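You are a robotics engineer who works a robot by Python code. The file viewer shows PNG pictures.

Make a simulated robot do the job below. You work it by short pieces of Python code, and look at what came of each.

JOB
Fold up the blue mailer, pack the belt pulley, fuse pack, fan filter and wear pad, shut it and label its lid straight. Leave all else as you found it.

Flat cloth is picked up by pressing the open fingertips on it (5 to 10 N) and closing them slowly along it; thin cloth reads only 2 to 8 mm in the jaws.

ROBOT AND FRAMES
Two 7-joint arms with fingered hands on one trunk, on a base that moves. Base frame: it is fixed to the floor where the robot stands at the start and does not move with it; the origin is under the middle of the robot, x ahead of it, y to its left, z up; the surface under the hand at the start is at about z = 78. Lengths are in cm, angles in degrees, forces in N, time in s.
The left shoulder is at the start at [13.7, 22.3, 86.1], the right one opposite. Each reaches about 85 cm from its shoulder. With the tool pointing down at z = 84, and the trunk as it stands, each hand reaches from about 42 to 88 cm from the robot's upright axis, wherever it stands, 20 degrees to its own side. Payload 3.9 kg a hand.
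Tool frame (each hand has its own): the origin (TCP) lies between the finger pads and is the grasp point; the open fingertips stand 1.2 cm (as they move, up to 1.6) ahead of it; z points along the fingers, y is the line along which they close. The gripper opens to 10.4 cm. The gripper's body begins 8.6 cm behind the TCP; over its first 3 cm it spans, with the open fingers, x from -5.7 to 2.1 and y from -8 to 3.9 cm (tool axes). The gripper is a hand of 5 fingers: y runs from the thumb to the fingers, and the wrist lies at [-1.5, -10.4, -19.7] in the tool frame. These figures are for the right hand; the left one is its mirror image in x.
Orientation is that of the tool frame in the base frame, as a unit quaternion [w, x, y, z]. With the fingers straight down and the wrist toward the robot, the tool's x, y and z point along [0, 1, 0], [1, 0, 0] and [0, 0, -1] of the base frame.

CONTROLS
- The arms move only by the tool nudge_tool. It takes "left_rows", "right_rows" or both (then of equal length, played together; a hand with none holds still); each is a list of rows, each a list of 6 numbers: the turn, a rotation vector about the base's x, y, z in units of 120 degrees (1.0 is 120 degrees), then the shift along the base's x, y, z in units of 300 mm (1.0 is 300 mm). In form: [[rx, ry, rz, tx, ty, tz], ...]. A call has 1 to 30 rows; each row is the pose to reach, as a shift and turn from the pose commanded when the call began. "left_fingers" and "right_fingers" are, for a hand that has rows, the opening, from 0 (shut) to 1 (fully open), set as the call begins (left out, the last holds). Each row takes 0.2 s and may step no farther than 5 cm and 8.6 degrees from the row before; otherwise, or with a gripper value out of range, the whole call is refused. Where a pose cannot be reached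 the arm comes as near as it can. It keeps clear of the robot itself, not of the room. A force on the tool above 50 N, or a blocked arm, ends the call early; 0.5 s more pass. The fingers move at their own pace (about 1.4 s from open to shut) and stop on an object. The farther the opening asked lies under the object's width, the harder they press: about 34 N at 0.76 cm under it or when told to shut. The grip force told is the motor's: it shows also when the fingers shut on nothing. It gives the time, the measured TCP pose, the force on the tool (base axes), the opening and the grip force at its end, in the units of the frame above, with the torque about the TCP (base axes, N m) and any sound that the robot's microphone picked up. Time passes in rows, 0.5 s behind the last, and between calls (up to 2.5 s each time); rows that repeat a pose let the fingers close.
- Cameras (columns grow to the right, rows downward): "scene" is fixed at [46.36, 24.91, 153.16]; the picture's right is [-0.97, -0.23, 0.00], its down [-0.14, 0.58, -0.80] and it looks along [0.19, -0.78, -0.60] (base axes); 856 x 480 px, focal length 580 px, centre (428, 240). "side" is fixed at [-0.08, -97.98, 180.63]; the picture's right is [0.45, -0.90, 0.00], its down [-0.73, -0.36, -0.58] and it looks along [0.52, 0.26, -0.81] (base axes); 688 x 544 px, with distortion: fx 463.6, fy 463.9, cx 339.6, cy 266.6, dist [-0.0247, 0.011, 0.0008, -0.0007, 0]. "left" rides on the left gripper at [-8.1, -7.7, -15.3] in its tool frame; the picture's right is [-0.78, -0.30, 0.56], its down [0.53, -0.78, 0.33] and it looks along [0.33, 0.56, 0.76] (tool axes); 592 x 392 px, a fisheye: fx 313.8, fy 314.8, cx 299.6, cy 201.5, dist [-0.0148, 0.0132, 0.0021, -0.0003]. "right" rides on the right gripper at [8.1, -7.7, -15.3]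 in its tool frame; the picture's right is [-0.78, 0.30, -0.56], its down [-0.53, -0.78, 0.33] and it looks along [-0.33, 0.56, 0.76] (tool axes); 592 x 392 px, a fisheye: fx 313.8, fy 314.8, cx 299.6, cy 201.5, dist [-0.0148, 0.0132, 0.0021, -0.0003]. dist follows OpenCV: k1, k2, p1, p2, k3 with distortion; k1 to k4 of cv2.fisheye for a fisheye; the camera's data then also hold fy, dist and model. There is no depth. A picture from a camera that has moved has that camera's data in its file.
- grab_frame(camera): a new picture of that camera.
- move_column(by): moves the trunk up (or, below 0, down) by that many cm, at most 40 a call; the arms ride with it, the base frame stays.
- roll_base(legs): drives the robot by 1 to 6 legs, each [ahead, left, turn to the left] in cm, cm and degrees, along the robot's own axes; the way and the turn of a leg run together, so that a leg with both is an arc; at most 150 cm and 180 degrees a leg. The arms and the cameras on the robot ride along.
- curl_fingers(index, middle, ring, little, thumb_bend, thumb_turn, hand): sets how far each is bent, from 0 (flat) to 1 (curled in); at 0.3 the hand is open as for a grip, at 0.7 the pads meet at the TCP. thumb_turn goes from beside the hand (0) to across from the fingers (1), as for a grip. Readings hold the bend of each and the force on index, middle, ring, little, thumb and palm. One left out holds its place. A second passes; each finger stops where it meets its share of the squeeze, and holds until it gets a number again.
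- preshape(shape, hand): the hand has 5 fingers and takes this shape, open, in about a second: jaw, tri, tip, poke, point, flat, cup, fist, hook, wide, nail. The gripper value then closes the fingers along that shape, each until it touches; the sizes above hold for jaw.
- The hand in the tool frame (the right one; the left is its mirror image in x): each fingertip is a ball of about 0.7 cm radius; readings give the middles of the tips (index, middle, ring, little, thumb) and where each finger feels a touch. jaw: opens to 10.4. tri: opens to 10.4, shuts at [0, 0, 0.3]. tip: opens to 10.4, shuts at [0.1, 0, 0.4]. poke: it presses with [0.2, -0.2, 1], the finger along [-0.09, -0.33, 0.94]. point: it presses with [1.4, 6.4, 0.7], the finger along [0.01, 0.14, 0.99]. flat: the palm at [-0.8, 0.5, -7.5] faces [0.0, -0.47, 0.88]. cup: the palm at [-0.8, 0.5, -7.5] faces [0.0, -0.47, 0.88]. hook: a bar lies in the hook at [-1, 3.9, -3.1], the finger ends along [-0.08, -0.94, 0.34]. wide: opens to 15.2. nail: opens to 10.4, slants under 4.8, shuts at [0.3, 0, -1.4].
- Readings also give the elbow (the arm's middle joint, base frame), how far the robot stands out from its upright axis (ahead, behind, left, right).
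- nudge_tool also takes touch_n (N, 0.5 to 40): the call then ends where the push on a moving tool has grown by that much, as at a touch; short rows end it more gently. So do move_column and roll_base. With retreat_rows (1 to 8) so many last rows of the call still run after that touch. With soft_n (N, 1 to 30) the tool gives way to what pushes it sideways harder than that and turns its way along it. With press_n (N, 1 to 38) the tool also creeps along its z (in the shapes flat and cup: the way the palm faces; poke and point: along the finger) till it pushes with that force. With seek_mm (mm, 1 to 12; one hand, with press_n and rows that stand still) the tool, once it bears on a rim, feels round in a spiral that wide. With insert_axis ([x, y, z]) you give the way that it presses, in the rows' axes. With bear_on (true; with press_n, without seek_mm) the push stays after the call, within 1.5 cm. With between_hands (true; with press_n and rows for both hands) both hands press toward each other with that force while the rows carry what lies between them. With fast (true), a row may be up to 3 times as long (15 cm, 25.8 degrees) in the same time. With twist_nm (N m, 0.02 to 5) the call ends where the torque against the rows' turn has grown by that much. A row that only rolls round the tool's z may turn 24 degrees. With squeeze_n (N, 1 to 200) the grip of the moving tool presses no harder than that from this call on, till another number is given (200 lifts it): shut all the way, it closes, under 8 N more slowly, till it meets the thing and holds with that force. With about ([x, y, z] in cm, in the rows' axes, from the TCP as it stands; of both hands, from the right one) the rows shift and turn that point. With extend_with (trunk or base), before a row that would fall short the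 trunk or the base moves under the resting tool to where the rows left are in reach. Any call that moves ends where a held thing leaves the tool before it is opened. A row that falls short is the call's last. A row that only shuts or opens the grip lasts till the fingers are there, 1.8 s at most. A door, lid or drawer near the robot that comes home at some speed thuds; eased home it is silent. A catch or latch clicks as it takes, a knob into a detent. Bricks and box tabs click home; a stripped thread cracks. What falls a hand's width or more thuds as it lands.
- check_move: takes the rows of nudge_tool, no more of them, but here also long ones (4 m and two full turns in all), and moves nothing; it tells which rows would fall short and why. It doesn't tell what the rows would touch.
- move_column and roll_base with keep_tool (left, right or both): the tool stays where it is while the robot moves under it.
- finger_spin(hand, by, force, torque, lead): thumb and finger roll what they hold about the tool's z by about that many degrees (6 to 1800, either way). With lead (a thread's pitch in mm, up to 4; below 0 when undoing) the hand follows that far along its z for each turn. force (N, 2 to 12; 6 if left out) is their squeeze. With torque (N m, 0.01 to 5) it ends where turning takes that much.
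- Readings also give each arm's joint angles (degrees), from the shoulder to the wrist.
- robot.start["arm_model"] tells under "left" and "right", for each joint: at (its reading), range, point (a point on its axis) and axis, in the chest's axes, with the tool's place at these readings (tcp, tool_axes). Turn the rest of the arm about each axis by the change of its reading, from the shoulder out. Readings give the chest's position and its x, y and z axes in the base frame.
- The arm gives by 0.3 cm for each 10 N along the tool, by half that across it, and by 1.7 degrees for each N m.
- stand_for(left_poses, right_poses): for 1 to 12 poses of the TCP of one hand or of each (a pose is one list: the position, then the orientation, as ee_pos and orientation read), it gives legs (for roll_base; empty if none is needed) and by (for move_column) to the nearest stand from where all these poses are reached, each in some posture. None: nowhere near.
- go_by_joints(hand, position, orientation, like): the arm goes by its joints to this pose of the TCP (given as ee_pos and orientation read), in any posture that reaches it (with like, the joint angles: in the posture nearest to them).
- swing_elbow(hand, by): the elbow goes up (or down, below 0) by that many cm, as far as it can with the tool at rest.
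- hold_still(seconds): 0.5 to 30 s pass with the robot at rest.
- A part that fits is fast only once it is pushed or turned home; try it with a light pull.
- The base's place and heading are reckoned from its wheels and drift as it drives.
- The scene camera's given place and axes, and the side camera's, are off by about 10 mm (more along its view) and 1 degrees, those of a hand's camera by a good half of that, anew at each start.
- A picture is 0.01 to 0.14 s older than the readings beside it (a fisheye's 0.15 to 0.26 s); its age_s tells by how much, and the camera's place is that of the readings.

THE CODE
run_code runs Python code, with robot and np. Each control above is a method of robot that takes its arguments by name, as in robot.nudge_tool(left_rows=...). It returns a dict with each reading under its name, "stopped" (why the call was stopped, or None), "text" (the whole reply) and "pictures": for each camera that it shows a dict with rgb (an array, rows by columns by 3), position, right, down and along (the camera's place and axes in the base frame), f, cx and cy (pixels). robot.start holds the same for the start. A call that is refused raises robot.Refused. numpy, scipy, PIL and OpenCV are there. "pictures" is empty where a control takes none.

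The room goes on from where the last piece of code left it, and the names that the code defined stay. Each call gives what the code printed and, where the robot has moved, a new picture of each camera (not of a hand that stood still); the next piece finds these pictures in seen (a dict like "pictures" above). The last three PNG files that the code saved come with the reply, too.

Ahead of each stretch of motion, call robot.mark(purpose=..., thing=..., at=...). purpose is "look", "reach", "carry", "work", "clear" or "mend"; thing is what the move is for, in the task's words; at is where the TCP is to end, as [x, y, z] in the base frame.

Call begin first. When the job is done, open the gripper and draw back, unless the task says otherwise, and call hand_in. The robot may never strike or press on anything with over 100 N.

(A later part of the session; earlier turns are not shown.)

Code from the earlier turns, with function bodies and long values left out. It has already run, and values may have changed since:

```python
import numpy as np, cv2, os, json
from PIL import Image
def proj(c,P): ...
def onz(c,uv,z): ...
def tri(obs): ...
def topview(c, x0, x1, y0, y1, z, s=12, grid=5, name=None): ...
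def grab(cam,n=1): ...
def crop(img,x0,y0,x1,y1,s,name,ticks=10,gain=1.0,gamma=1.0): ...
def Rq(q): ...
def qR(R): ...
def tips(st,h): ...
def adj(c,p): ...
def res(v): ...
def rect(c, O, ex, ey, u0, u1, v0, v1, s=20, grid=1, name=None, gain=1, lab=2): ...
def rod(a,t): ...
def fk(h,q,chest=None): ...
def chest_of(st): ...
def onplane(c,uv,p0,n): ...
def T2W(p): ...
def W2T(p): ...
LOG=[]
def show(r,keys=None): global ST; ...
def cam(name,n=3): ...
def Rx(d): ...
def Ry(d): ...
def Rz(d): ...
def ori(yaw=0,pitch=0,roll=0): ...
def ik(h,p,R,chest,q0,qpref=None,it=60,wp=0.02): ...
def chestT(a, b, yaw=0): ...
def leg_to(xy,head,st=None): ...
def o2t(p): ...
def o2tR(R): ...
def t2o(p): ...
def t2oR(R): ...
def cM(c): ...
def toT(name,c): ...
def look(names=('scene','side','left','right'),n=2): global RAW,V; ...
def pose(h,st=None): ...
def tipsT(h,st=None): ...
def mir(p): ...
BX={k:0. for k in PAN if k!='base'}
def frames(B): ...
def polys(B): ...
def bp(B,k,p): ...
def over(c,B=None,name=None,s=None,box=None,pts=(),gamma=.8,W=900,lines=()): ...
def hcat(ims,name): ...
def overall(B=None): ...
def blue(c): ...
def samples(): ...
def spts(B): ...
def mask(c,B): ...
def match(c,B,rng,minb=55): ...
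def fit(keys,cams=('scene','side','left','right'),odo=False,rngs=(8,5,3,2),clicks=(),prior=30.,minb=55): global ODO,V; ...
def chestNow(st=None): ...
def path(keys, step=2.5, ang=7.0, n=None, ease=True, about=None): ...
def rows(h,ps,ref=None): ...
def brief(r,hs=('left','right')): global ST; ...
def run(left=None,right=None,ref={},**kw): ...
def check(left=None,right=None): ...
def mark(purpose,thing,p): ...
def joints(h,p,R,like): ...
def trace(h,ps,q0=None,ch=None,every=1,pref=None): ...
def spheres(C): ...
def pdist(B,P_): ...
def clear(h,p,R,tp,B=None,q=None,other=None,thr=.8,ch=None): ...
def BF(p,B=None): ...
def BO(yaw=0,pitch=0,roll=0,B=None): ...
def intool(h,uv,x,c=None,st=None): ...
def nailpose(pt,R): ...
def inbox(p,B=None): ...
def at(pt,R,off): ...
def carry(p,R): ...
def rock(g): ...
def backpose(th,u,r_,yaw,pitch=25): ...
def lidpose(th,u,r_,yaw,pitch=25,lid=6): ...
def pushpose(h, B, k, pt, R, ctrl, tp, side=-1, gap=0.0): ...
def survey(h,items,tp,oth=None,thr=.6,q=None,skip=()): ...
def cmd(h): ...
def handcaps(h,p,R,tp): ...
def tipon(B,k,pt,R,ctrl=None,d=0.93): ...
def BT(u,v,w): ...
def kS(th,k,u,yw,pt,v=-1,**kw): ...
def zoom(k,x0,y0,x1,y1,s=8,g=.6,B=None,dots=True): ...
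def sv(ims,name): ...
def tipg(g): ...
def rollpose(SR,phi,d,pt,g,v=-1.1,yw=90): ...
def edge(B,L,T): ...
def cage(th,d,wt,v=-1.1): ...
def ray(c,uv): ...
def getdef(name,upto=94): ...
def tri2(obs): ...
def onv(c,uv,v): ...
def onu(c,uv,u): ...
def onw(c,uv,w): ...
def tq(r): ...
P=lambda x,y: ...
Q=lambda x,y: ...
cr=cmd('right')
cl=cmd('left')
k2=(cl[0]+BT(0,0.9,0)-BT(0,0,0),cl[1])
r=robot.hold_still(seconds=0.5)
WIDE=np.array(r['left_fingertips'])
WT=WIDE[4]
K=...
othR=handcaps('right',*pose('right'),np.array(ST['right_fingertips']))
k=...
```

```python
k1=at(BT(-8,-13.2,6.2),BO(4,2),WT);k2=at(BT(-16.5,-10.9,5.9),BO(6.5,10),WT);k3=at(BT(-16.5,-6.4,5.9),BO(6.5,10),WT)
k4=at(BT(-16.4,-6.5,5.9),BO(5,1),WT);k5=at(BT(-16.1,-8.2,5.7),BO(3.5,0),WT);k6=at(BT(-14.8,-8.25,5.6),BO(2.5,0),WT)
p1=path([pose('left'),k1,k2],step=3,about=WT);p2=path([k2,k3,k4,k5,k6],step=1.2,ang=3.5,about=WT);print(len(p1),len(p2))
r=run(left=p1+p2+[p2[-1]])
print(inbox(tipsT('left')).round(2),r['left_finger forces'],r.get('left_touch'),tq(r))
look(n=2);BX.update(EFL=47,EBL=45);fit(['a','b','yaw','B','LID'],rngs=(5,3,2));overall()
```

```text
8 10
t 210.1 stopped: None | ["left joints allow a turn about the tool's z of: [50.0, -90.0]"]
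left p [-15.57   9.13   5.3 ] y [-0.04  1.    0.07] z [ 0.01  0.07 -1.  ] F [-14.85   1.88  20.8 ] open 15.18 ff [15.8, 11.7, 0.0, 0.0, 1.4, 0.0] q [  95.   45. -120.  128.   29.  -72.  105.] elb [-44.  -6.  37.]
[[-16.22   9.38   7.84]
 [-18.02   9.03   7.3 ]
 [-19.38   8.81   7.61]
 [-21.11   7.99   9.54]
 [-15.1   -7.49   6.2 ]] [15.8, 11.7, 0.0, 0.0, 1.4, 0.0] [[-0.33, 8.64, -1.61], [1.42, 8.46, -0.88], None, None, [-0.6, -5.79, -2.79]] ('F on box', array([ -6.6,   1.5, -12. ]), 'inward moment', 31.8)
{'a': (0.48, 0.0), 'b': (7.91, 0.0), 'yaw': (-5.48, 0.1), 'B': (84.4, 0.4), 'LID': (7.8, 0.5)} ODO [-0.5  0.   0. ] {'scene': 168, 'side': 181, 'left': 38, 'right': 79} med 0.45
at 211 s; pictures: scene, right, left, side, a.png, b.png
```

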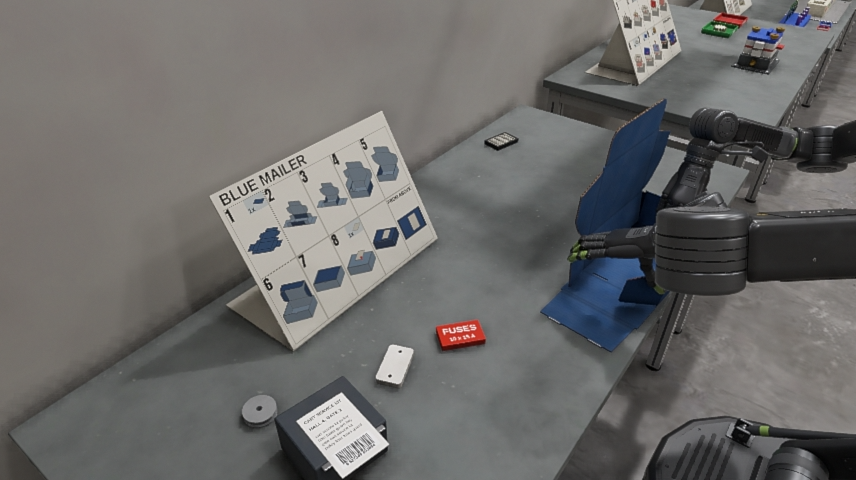

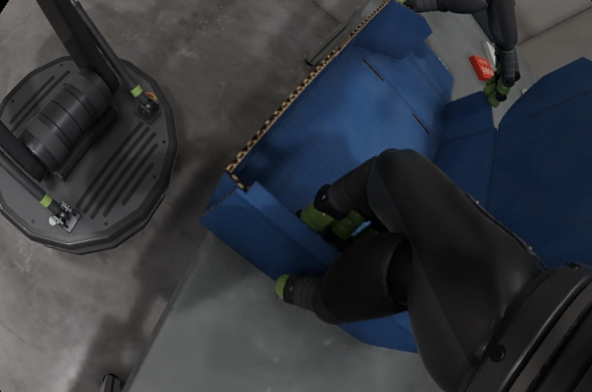

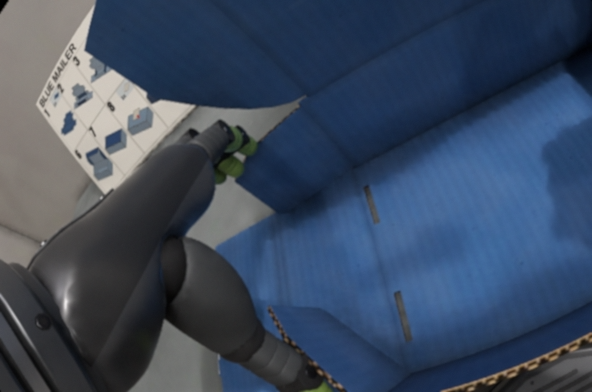

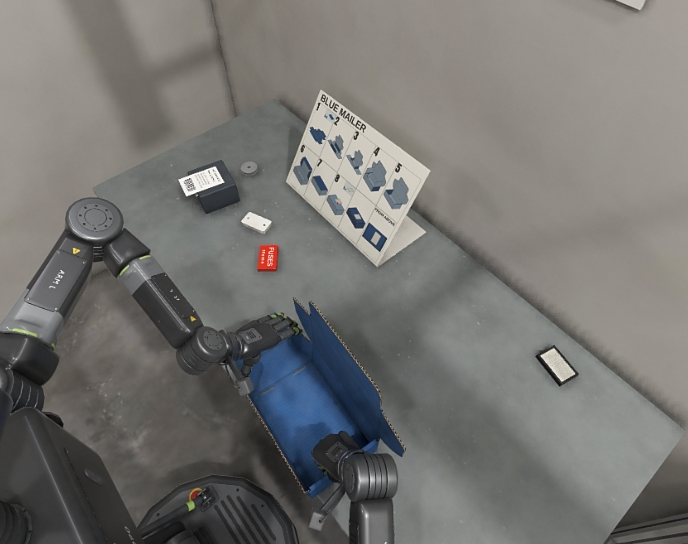

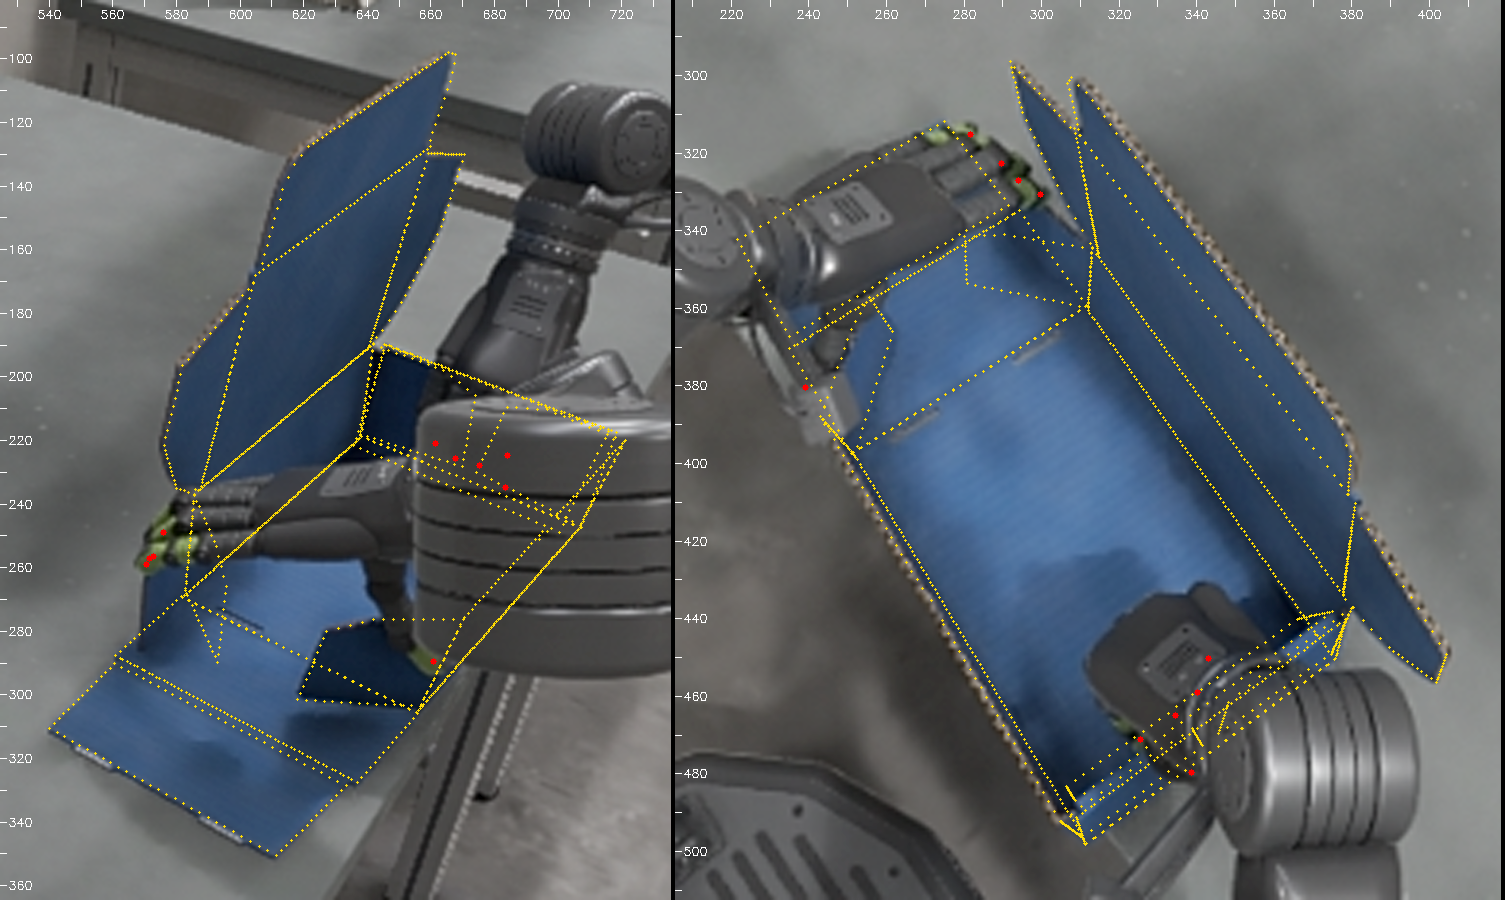

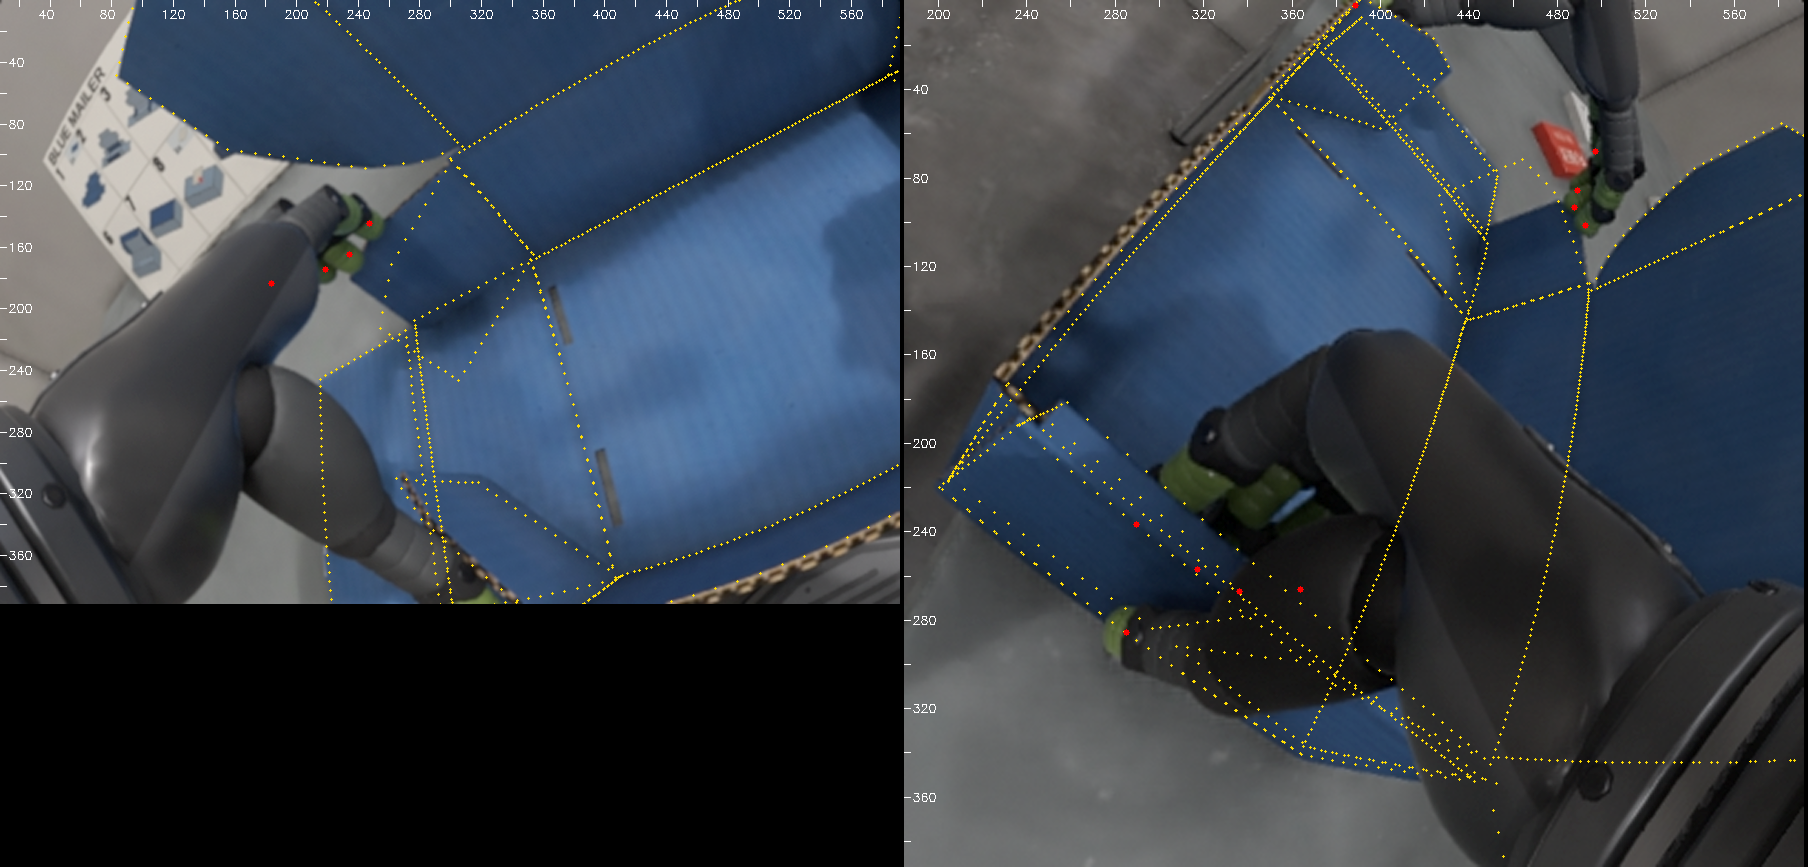

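```python
BX.update(EBL=0,B=83.7);print(inbox(tipsT('left')).round(2));cl=cmd('left');print(inbox(cl[0]+cl[1]@WIDE[0]))
k2=at(BT(-16.6,-8.0,6.0),BO(3,9),WT);k3=at(BT(-17.6,-6.15,5.9),BO(1.5,9.5),WT);k4=at(BT(-17.6,-6.2,5.8),BO(1,1),WT)
for k in(k2,k3,k4): print(inbox(k[0]+k[1]@WIDE[0]).round(1))
ps=path([cl,k2,k3],step=1.0,ang=3.5,about=WT)
r=run(left=ps,ref={'left':cl});print(inbox(tipsT('left')).round(2),r['left_finger forces'])
look(n=2);BX.update(EFL=40);fit(['a','b','yaw','B','LID'],rngs=(5,3,2));print(inbox(tipsT('left')).round(2));overall()
```

```text
[[-16.93   8.14   7.84]
 [-18.71   7.7    7.3 ]
 [-20.06   7.4    7.61]
 [-21.75   6.49   9.54]
 [-14.93  -8.65   6.2 ]]
[-15.65   7.3    5.68]
[-16.8   8.4   8.6]
[-17.4  10.3   8.6]
[-17.3  10.4   6.1]
t 213.2 stopped: None | ["left joints allow a turn about the tool's z of: [40.0, -100.0]"]
left p [-17.32  11.8    6.31] y [0.11 0.99 0.09] z [ 0.    0.09 -1.  ] F [-1.54  0.54  0.  ] open 15.13 ff [1.0, 0.1, 0.0, 0.0, 1.0, 0.0] q [ 100.   50. -123.  125.   30.  -60.   94.] elb [-46.  -8.  38.]
[[-17.31  10.3    8.38]
 [-19.04  10.37   8.36]
 [-20.7   10.31   8.78]
 [-22.61   9.67  10.76]
 [-18.21  -6.44   7.11]] [1.0, 0.1, 0.0, 0.0, 1.0, 0.0]
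{'a': (0.11, 0.0), 'b': (8.46, 0.0), 'yaw': (-7.41, 0.1), 'B': (88.88, 0.5), 'LID': (7.69, 0.6)} ODO [-0.5  0.   0. ] {'scene': 151, 'side': 146, 'left': 41, 'right': 85} med 0.43
[[-17.21   9.21   8.38]
 [-18.94   9.22   8.36]
 [-20.6    9.11   8.78]
 [-22.48   8.4   10.76]
 [-17.55  -7.55   7.11]]
at 213 s; pictures: scene, left, side, a.png, b.png
```

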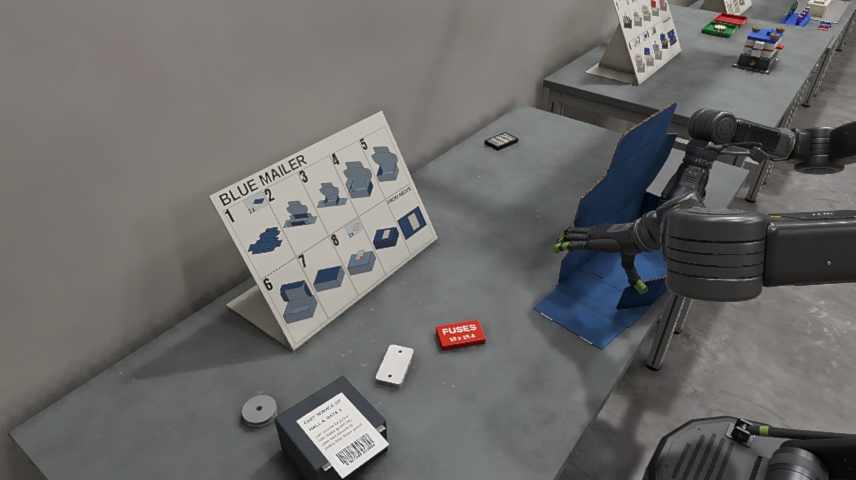

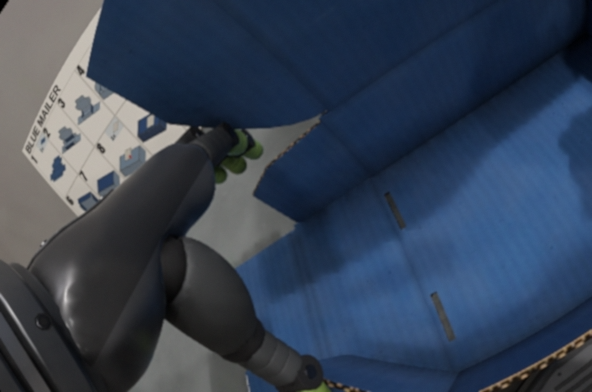

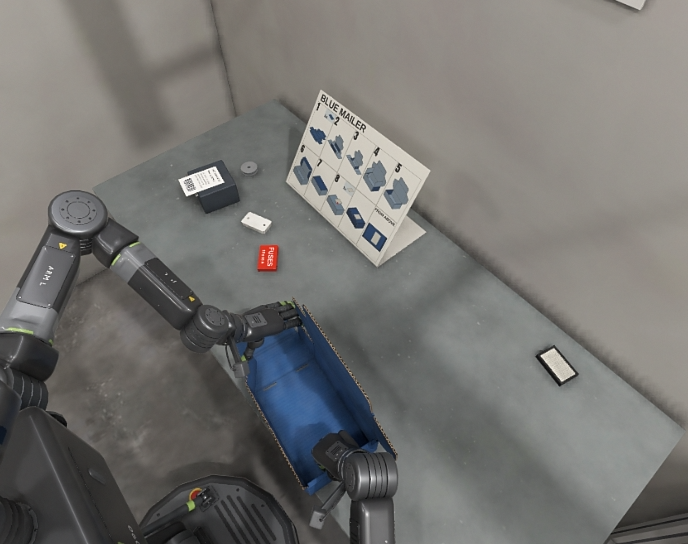

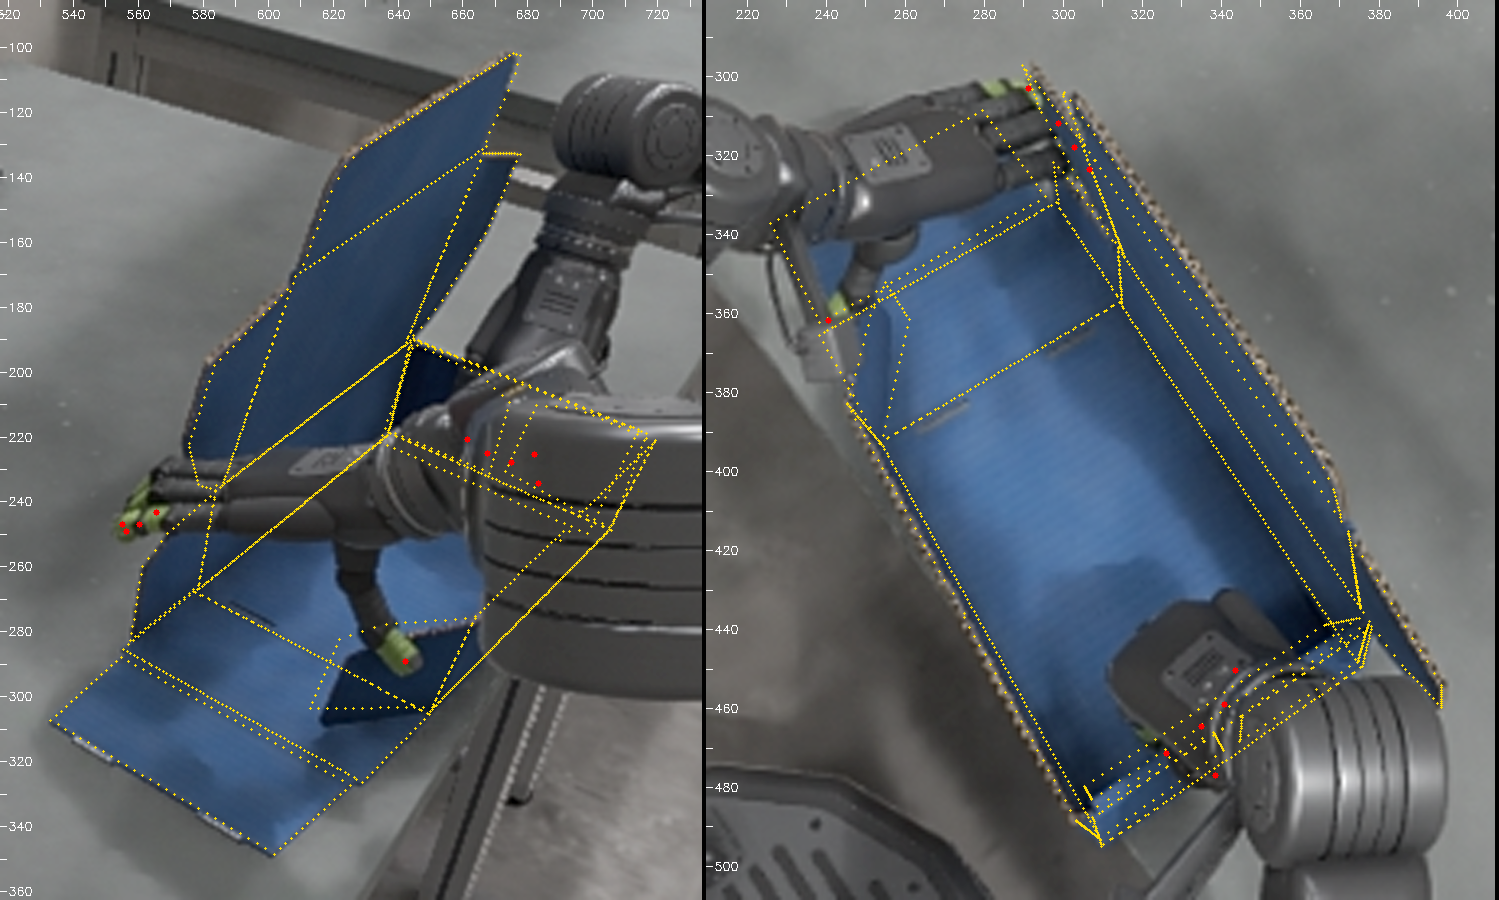

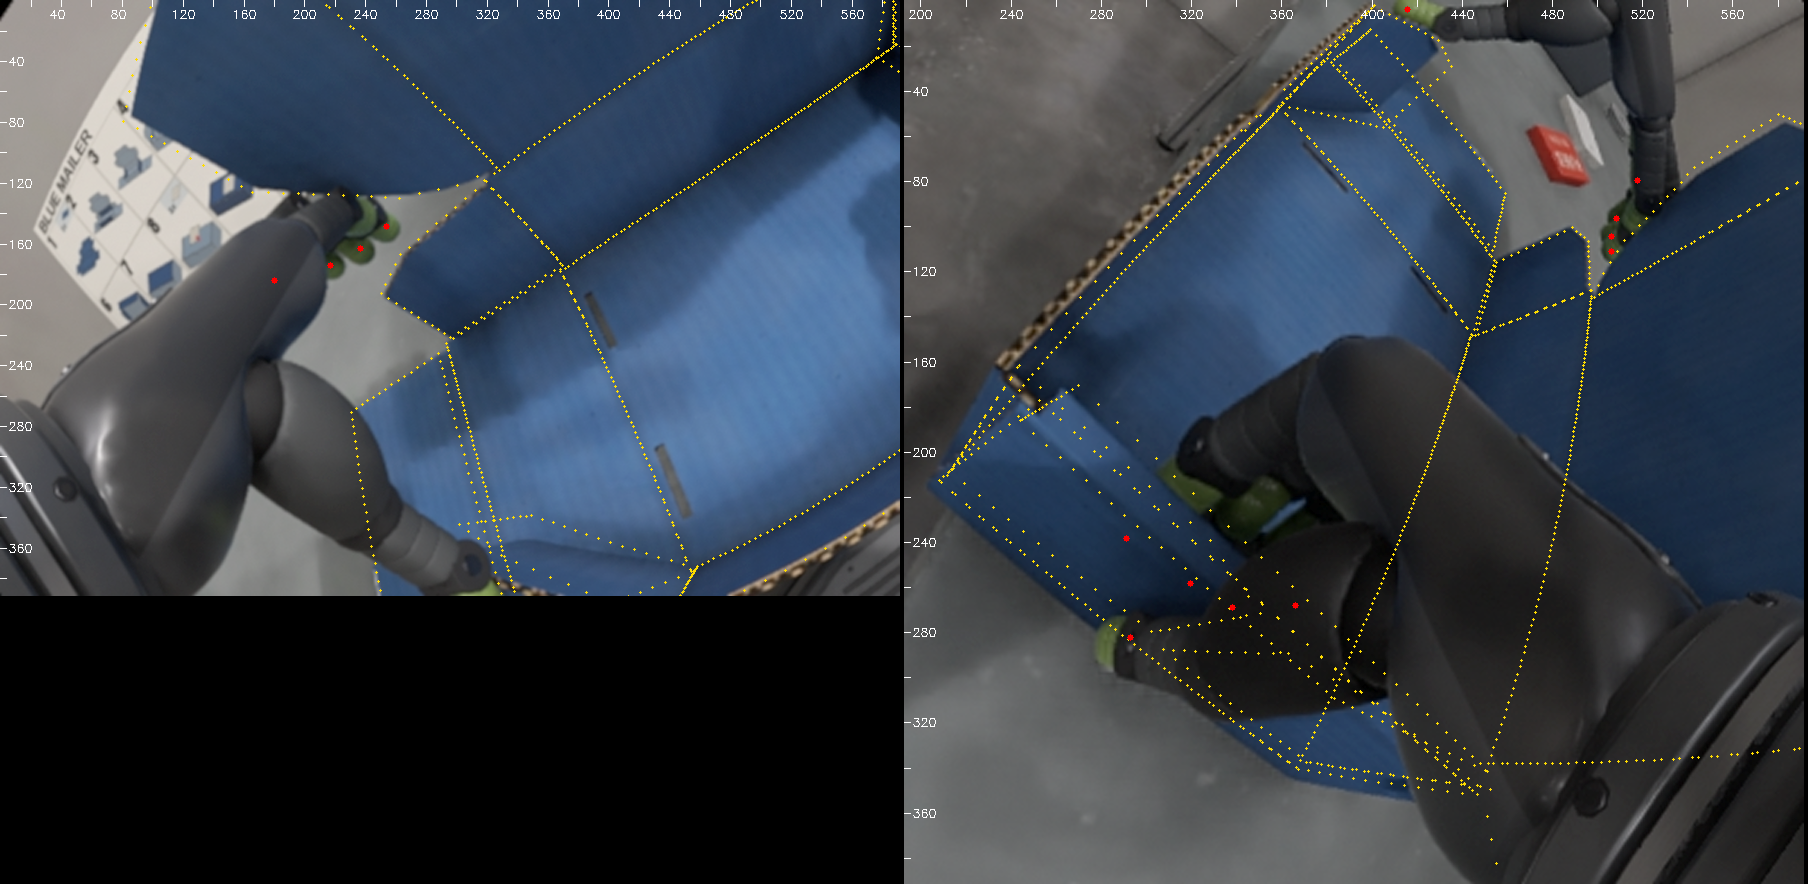

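```python
WI=WIDE[0];BX.update(EFL=28)
k1=at(BT(-17.2,9.75,6.9),BO(1.5,0),WI);k2=at(BT(-17.0,9.4,5.7),BO(1.5,-2),WI);k3=at(BT(-16.2,8.4,5.6),BO(2,0),WI);k4=at(BT(-14.9,8.1,5.5),BO(2,0),WI)
for k in(k1,k2,k3,k4): print(inbox(k[0]+k[1]@WT).round(1))
ps=path([pose('left'),k1,k2,k3,k4],step=.8,ang=3,about=WI,ease=False);print(len(ps))
r=run(left=ps+[ps[-1]],touch_n=12);print(inbox(tipsT('left')).round(2),r['left_finger forces'],r.get('left_touch'),tq(r),r['right_opening'])
look(n=2);BX.update(EFL=47,EBL=42,B=87);fit(['a','b','yaw','B','LID'],rngs=(6,4,3,2));print(inbox(tipsT('left')).round(2));overall()
```

```text
[-17.4  -6.9   6.9]
[-17.2  -7.2   6.3]
[-16.2  -8.2   5.6]
[-14.9  -8.5   5.5]
8
t 215.0 stopped: stopped in row 6 (left hand): the force on the tool changed by as much as was asked; the commanded pose now lies on the row's line, as far along as the tool got | ["left joints allow a turn about the tool's z of: [40.0, -110.0]", "stopped in row 6 (left hand): the force on the tool changed by as much as was asked; the commanded pose now lies on the row's line, as far along as the tool got"]
left p [-16.89  12.17   5.13] y [ 0.12  0.99 -0.03] z [-0.   -0.03 -1.  ] F [-2.09  1.82  3.5 ] open 15.18 ff [0.0, 0.1, 0.1, 0.0, 4.4, 0.0] q [ 101.   47. -122.  120.   41.  -56.   88.] elb [-45.  -7.  39.]
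[[-16.77   9.72   6.28]
 [-18.5    9.84   6.16]
 [-20.16   9.8    6.57]
 [-22.08   9.35   8.6 ]
 [-17.1   -6.69   6.91]] [0.0, 0.1, 0.1, 0.0, 4.4, 0.0] [None, None, None, None, [-0.31, -6.48, -2.0]] ('F on box', array([-2.2,  1.6, -3.3]), 'inward moment', 10.2) 1.17
{'a': (0.09, 0.0), 'b': (8.52, 0.0), 'yaw': (-7.39, 0.1), 'B': (85.95, 0.4), 'LID': (7.29, 0.6)} ODO [-0.5  0.   0. ] {'scene': 141, 'side': 168, 'left': 32, 'right': 61} med 0.52
[[-16.74   9.67   6.28]
 [-18.47   9.8    6.16]
 [-20.13   9.75   6.57]
 [-22.05   9.31   8.6 ]
 [-17.08  -6.74   6.91]]
at 215 s; pictures: scene, left, side, a.png, b.png
```

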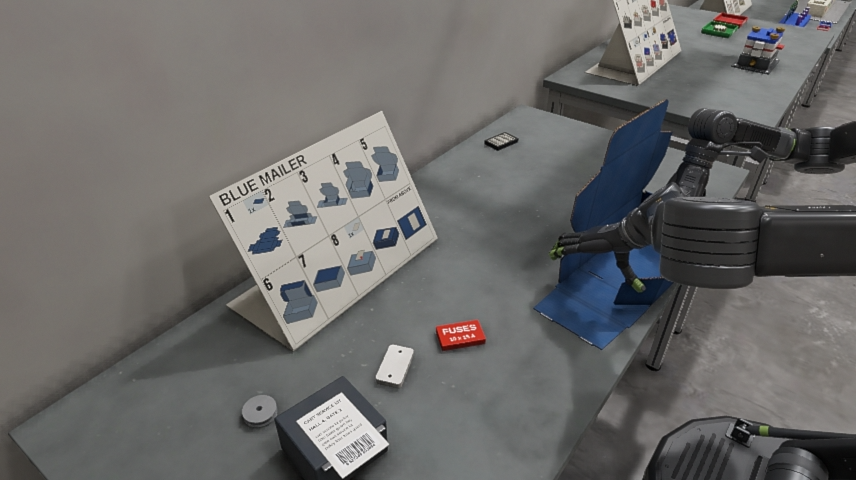

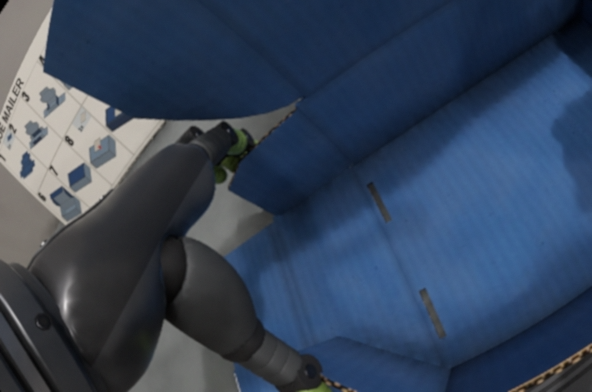

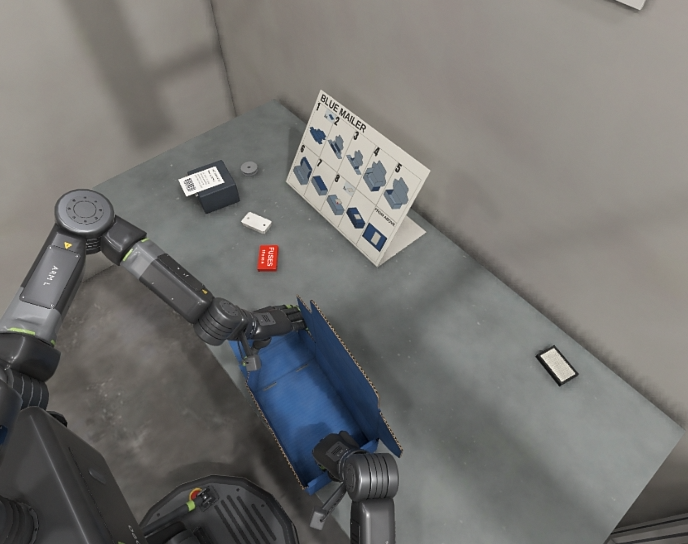

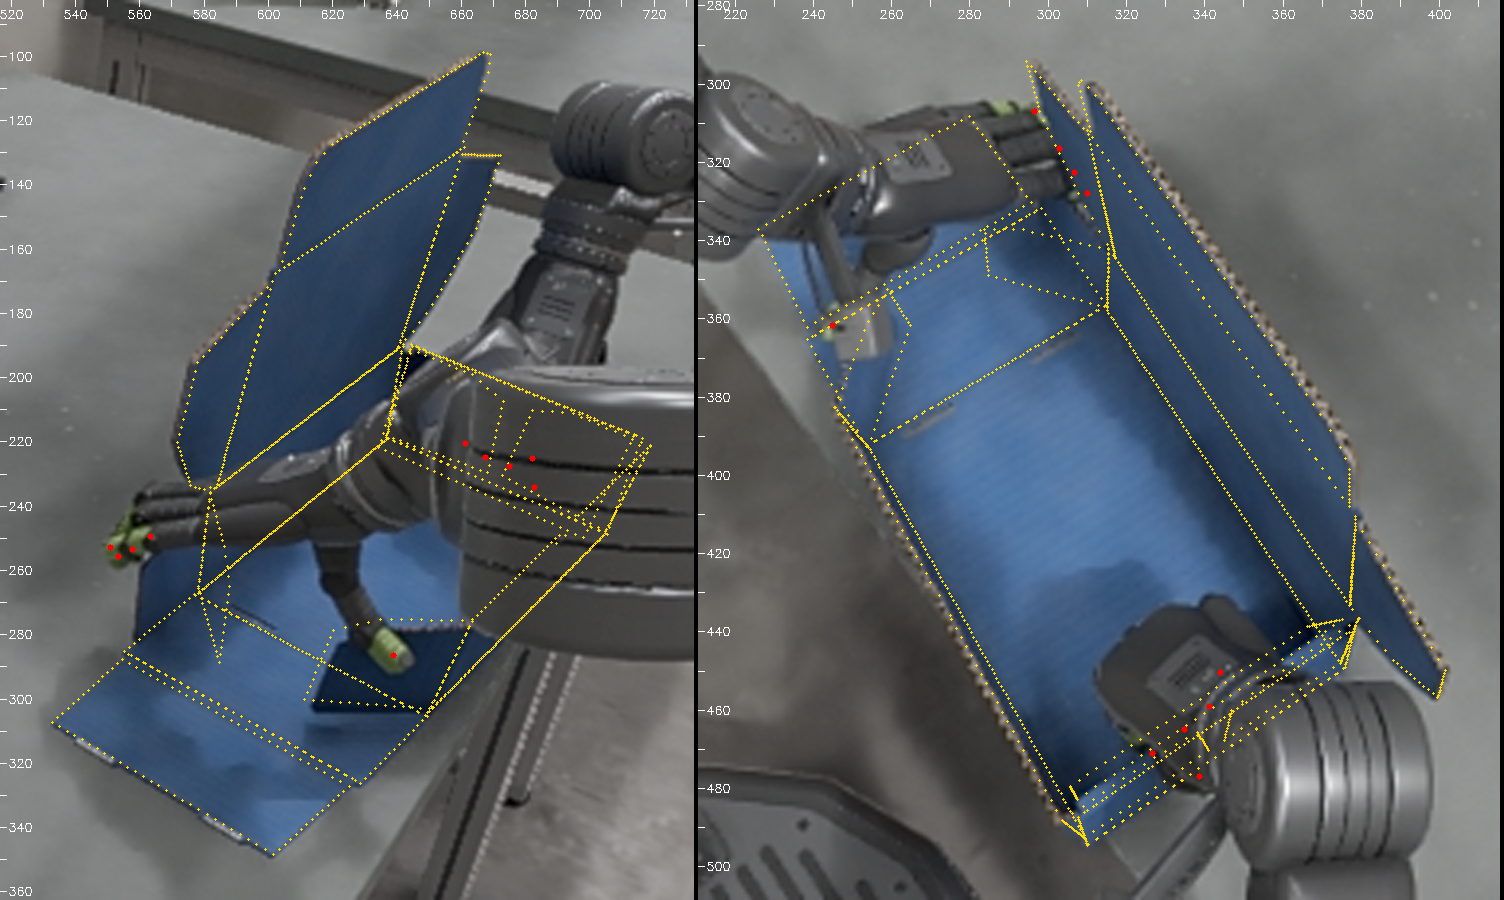

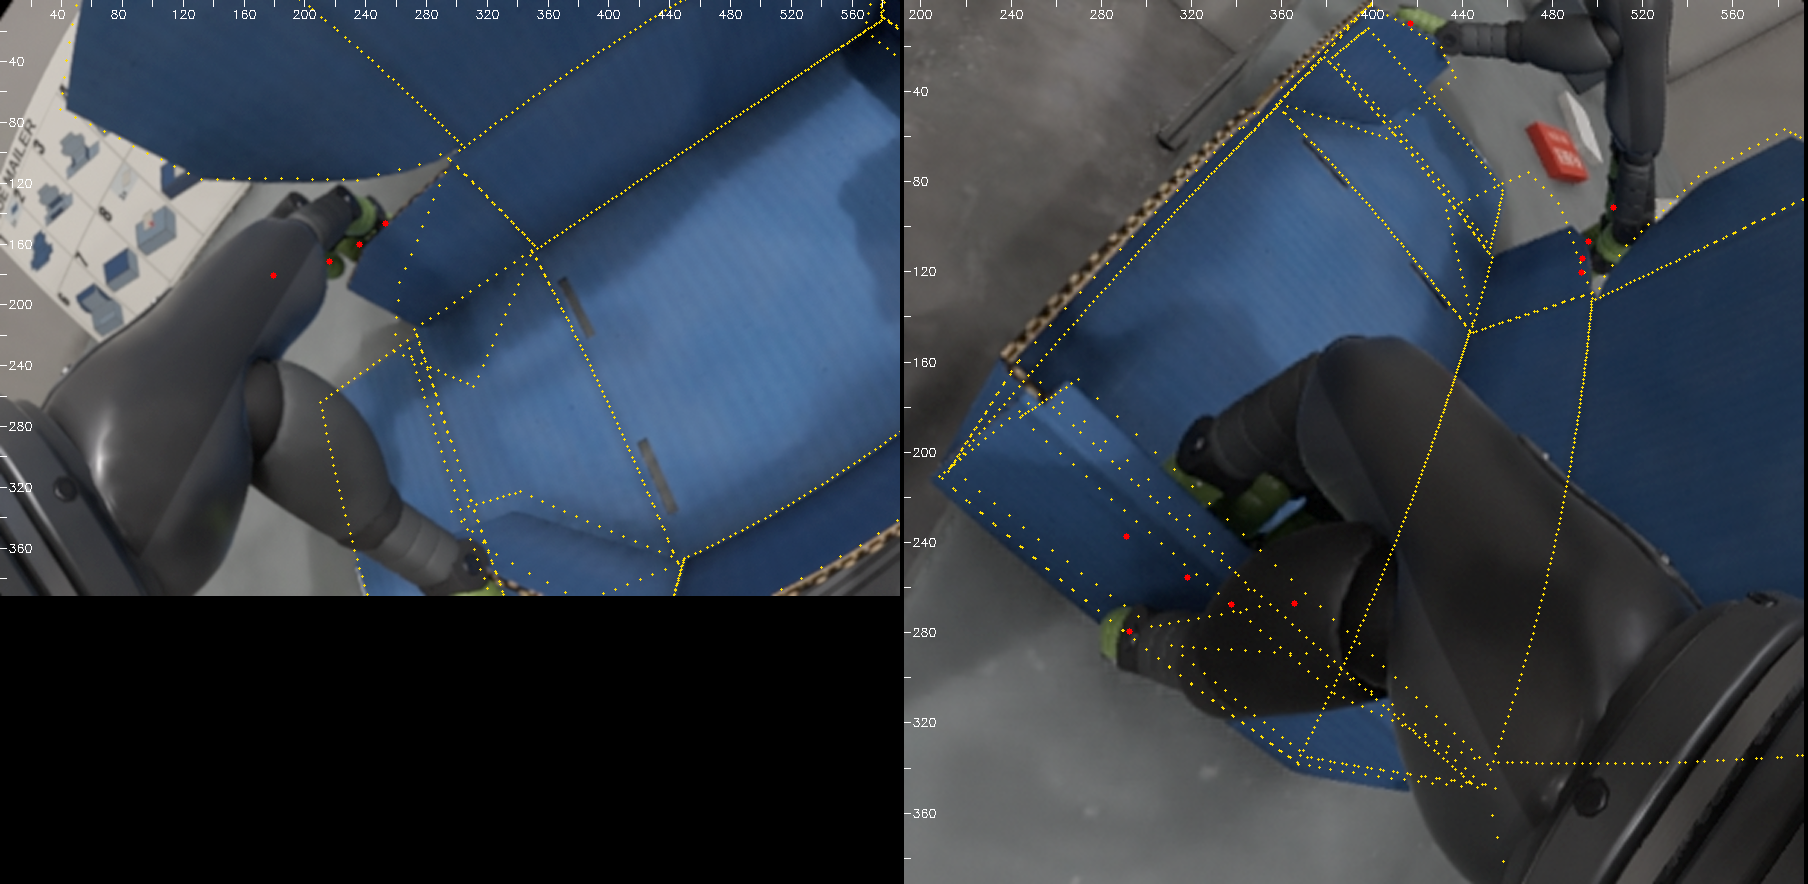

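```python
look(('scene','side','left','right'),3) if False else None
for n in ['look','overall','zoom','sv','brief','run','path','cmd','pose','mark','fit']:
    try:
        print(getdef(n)); print('-----')
    except Exception as e: print(n,e)
print(BX)
print(ST['text'] if isinstance(ST,dict) and 'text' in ST else ST)
```

```text
(13, "def look(names=('scene','side','left','right'),n=2):\n    global V,RAW\n    RAW={k:grab(k,n) for k in names};V={k:toT(k,RAW[k]) for k in names};return V")
-----
(13, "def overall(B=None):\n    tp=np.vstack([tipsT('left'),tipsT('right')])\n    hcat([over(V[k],B,pts=tp) for k in('scene','side')],'a.png');hcat([over(V[k],B,pts=tp) for k in('left','right')],'b.png')")
-----
(77, "def zoom(k,x0,y0,x1,y1,s=8,g=.6,B=None,dots=True):\n    im=np.clip((RAW[k]['rgb'][y0:y1,x0:x1]/255.)**g*255,0,255).astype(np.uint8)\n    im=np.array(Image.fromarray(im).resize(((x1-x0)*s,(y1-y0)*s),Image.BICUBIC))\n    if dots:\n        P_,_=spts(B or BX);uv=proj(V[k],P_)\n        for u,v in uv:\n            if x0<=u<x1 and y0<=v<y1: cv2.circle(im,(int((u-x0+.5)*s),int((v-y0+.5)*s)),1,(255,220,0),-1)\n    return im")
-----
(77, 'def sv(ims,name):\n    H=max(i.shape[0] for i in ims);Image.fromarray(np.hstack([np.pad(i,((0,H-i.shape[0]),(0,4),(0,0))) for i in ims])).save(name)')
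-----
(16, "def brief(r,hs=('left','right')):\n    global ST\n    ST=r;LOG.append({k:v for k,v in r.items() if k!='pictures'})\n    t=r['text'].split('\\n');print('t',r.get('time_s'),'stopped:',r['stopped'],'|',[x for x in t if not x.startswith(('left_','right_','time_s','chest','trunk','robot x','stands out'))])\n    for h in hs:\n        p,R=pose(h);print(h,'p',p,'y',R[:,1],'z',R[:,2],'F',TM.T@np.array(r[h+'_wrist_force']),'open',r[h+'_opening'],'ff',r[h+'_finger forces'],'q',np.round(r[h+'_joint angles']),'elb',o2t(r[h+'_elbow']).round())")
-----
(16, "def run(left=None,right=None,ref={},**kw):\n    if left is not None and right is not None:\n        n=max(len(left),len(right));left=left+[left[-1]]*(n-len(left));right=right+[right[-1]]*(n-len(right))\n    a={}\n    if left is not None: a['left_rows']=rows('left',left,ref.get('left'))\n    if right is not None: a['right_rows']=rows('right',right,ref.get('right'))\n    r=robot.nudge_tool(**a,**kw);brief(r,[h for h,x in(('left',left),('right',right)) if x is not None]);return r")
-----
(16, 'def path(keys,step=2.5,ang=7.,n=None,ease=True,about=None):\n    # smooth path through key poses (p,R); first key = where the hand is. about: tool point that follows the spline\n    ab=np.zeros(3) if about is None else np.array(about,float)\n    ps=np.array([k[0]+k[1]@ab for k in keys],float);Rs=Rot.from_matrix(np.array([k[1] for k in keys]))\n    d=[max(np.linalg.norm(ps[i+1]-ps[i])/step,np.degrees((Rs[i+1]*Rs[i].inv()).magnitude())/ang,.05) for i in range(len(ps)-1)]\n    s=np.r_[0,np.cumsum(d)];sp=PchipInterpolator(s,ps,axis=0) if len(ps)>2 else (lambda t:ps[0]+(ps[1]-ps[0])*t/s[-1]);sl=Slerp(s,Rs)\n    N=n or max(1,int(np.ceil(s[-1]+(1 if ease and s[-1]>2 else 0))))\n    while True:\n        w=np.ones(N)\n        if ease and N>3: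 w[0]=w[-1]=.5\n        ts=np.minimum(np.cumsum(w)/w.sum()*s[-1],s[-1]);out=[]\n        for t in ts: R=sl(t).as_matrix();out.append((np.array(sp(t))-R@ab,R))\n        al=[keys[0]]+out\n        ok=all(np.linalg.norm(al[i+1][0]-al[i][0])<4.8 and np.degrees(Rot.from_matrix(al[i+1][1]@al[i][1].T).magnitude())<8.3 for i in range(N))\n        if ok or n: return out\n        N+=1')
-----
(49, "def cmd(h):\n    t=robot.check_move(**{h+'_rows':[[0.,0,0,0,0,0]]})['text']\n    m=re.search(h+r' fingertips at the last pose[^:]*: (\\[\\[.*?\\]\\])',t);tc=o2t(np.array(json.loads(m.group(1))))\n    p,R=pose(h);d=(tc-tipsT(h)).mean(0)\n    return (p+(d if np.linalg.norm(d)>.18 else 0),R)")
-----
(13, "def pose(h,st=None):\n    st=st or ST;return o2t(st[h+'_ee_pos']),o2tR(Rq(st[h+'_orientation']))")
-----
(16, 'def mark(purpose,thing,p): robot.mark(purpose=purpose,thing=thing,at=[round(float(x),1) for x in t2o(p)])')
-----
(14, "def fit(keys,cams=('scene','side','left','right'),odo=False,rngs=(8,5,3,2),clicks=(),prior=30.,minb=55):\n    global ODO,V\n    x0=np.array([BX[k] for k in keys]+(list(ODO) if odo else []),float);x=x0.copy();nk=len(keys)\n    def setx(x):\n        global ODO\n        B=dict(BX);B.update(zip(keys,x[:nk]))\n        if odo: ODO=np.array(x[nk:])\n        return B,{k:toT(k,RAW[k]) for k in RAW}\n    for rg in rngs:\n        B,C=setx(x);M={k:match(C[k],B,rg,minb) for k in cams}\n        def f(x):\n            B,C=setx(x);P_,_=spts(B);r=[(x-x0)/prior]\n            for k,(I,Q,N) in M.items():\n                if len(I): r.append(((proj(C[k],P_[I])-Q)*N).sum(1)*(1 if k in('scene','side') else .5))\n            for k,pan,p,uv in clicks: r.append(3*(proj(C[k],bp(B,pan,p))[0]-uv))\n            return np.concatenate(r)\n        s=least_squares(f,x,loss='soft_l1' if rg>4 else 'cauchy',f_scale=.7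,diff_step=None,x_scale=1.);x=s.x\n    B,V=setx(x);BX.update(B)\n    sd=np.sqrt(np.diag(np.linalg.pinv(s.jac.T@s.jac)))\n    print({k:(round(float(BX[k]),2),round(float(e),1)) for k,e in zip(keys,sd)},'ODO',ODO,{k:len(M[k][0]) for k in M},'med',np.median(np.abs(s.fun)).round(2))")
-----
{'F': 84, 'B': np.float64(85.95447140042164), 'LID': np.float64(7.292392040677421), 'TK': np.float64(1.1975809205077306), 'EFR': 90, 'EBR': 90, 'SR': 90, 'TR': 65, 'IR': 99, 'DR': np.float64(0.856344398483549), 'EFL': 47, 'EBL': 42, 'SL': 0.0, 'TL': 0.0, 'IL': 0.0, 'DL': 0, 'a': np.float64(0.09383393524418474), 'b': np.float64(8.51657122875434), 'yaw': np.float64(-7.389036488965494), 'tilt': 0, 'roll': 0.0, 'w': 0.0}
time_s: 215.0
left_ee_pos: [34.09, -64.79, 83.31]
left_orientation: [-0.014, 0.866, 0.5, -0.009]
left_wrist_force: [2.5, 1.2, 3.5]
left_moment: [0.1, 0.27, -0.18]
left_opening: 15.18
left_finger_force: 0.0
left_shape: wide
left_bend: [0.15, 0.16, 0.13, 0.0, 0.0, 1.0]
left_finger forces: [0.0, 0.1, 0.1, 0.0, 4.4, 0.0]
left_fingertips: [[-0.67, 8.18, -1.42], [1.06, 8.33, -1.31], [2.72, 8.29, -1.72], [4.64, 7.8, -3.74], [-0.14, -8.24, -1.51]]
left_touch: [-, -, -, -, [-0.31, -6.48, -2.0]]
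left_joint angles: [101.2, 47.0, -122.5, 119.9, 41.2, -56.2, 87.8]
left_elbow: [27.88, -31.37, 116.74]
right_ee_pos: [15.95, -88.41, 81.31]
right_orientation: [-0.014, 0.19, 0.979, -0.072]
right_wrist_force: [-2.3, -1.4, 3.3]
right_moment: [0.01, -0.02, -0.06]
right_opening: 1.17
right_finger_force: 13.7
right_shape: fingers
right_bend: [0.61, 0.7, 0.69, 0.65, 0.7, 1.0]
right_finger forces: [6.0, 6.8, 0.0, 0.1, 15.2, 0.0]
right_fingertips: [[0.83, 1.52, 0.63], [-1.09, 1.08, -0.02], [-2.79, 1.05, -0.06], [-4.18, 1.58, -1.18], [-0.17, -1.05, 0.43]]
right_touch: [[0.89, 1.01, 0.79], [-0.89, 0.71, 0.36], -, -, [-0.25, -0.51, 0.35]]
right_joint angles: [40.8, 36.6, -44.6, 110.1, 72.0, -86.2, -38.9]
right_elbow: [-12.41, -107.68, 93.83]
left joints allow a turn about the tool's z of: [40.0, -110.0]
trunk travel left (down, up): [-26.4, 12.8]
robot x, y, heading: [-14.32, -61.89, -23.7]
stands out: [55.3, 38.7, 52.6, 48.5]
chest position: [-15.54, -61.63, 114.81]
chest axes: [[0.9133, -0.4028, -0.0605], [0.4035, 0.915, -0.0001], [0.0554, -0.0243, 0.9982]]
stopped in row 6 (left hand): the force on the tool changed by as much as was asked; the commanded pose now lies on the row's line, as far along as the tool got
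at 215 s; pictures: none, as the robot has not moved
```

```python
look(n=3); BX['EBL']=0; BX['TR']=90;BX['IR']=90
overall()
for k in RAW: Image.fromarray(RAW[k]['rgb']).save(f'raw_{k}.png') if False else None
print([ (l['time_s'], [x for x in l['text'].split('\n') if 'sound' in x or 'heard' in x or 'click' in x]) for l in LOG[-10:]])
sv([zoom('scene',330,150,560,330,4,dots=False)],'c.png')
```

```text
[(197.1, []), (199.3, []), (201.8, []), (202.6, []), (204.4, []), (205.3, []), (205.8, []), (210.1, []), (213.2, []), (215.0, [])]
at 215 s; pictures: a.png, b.png, c.png
```

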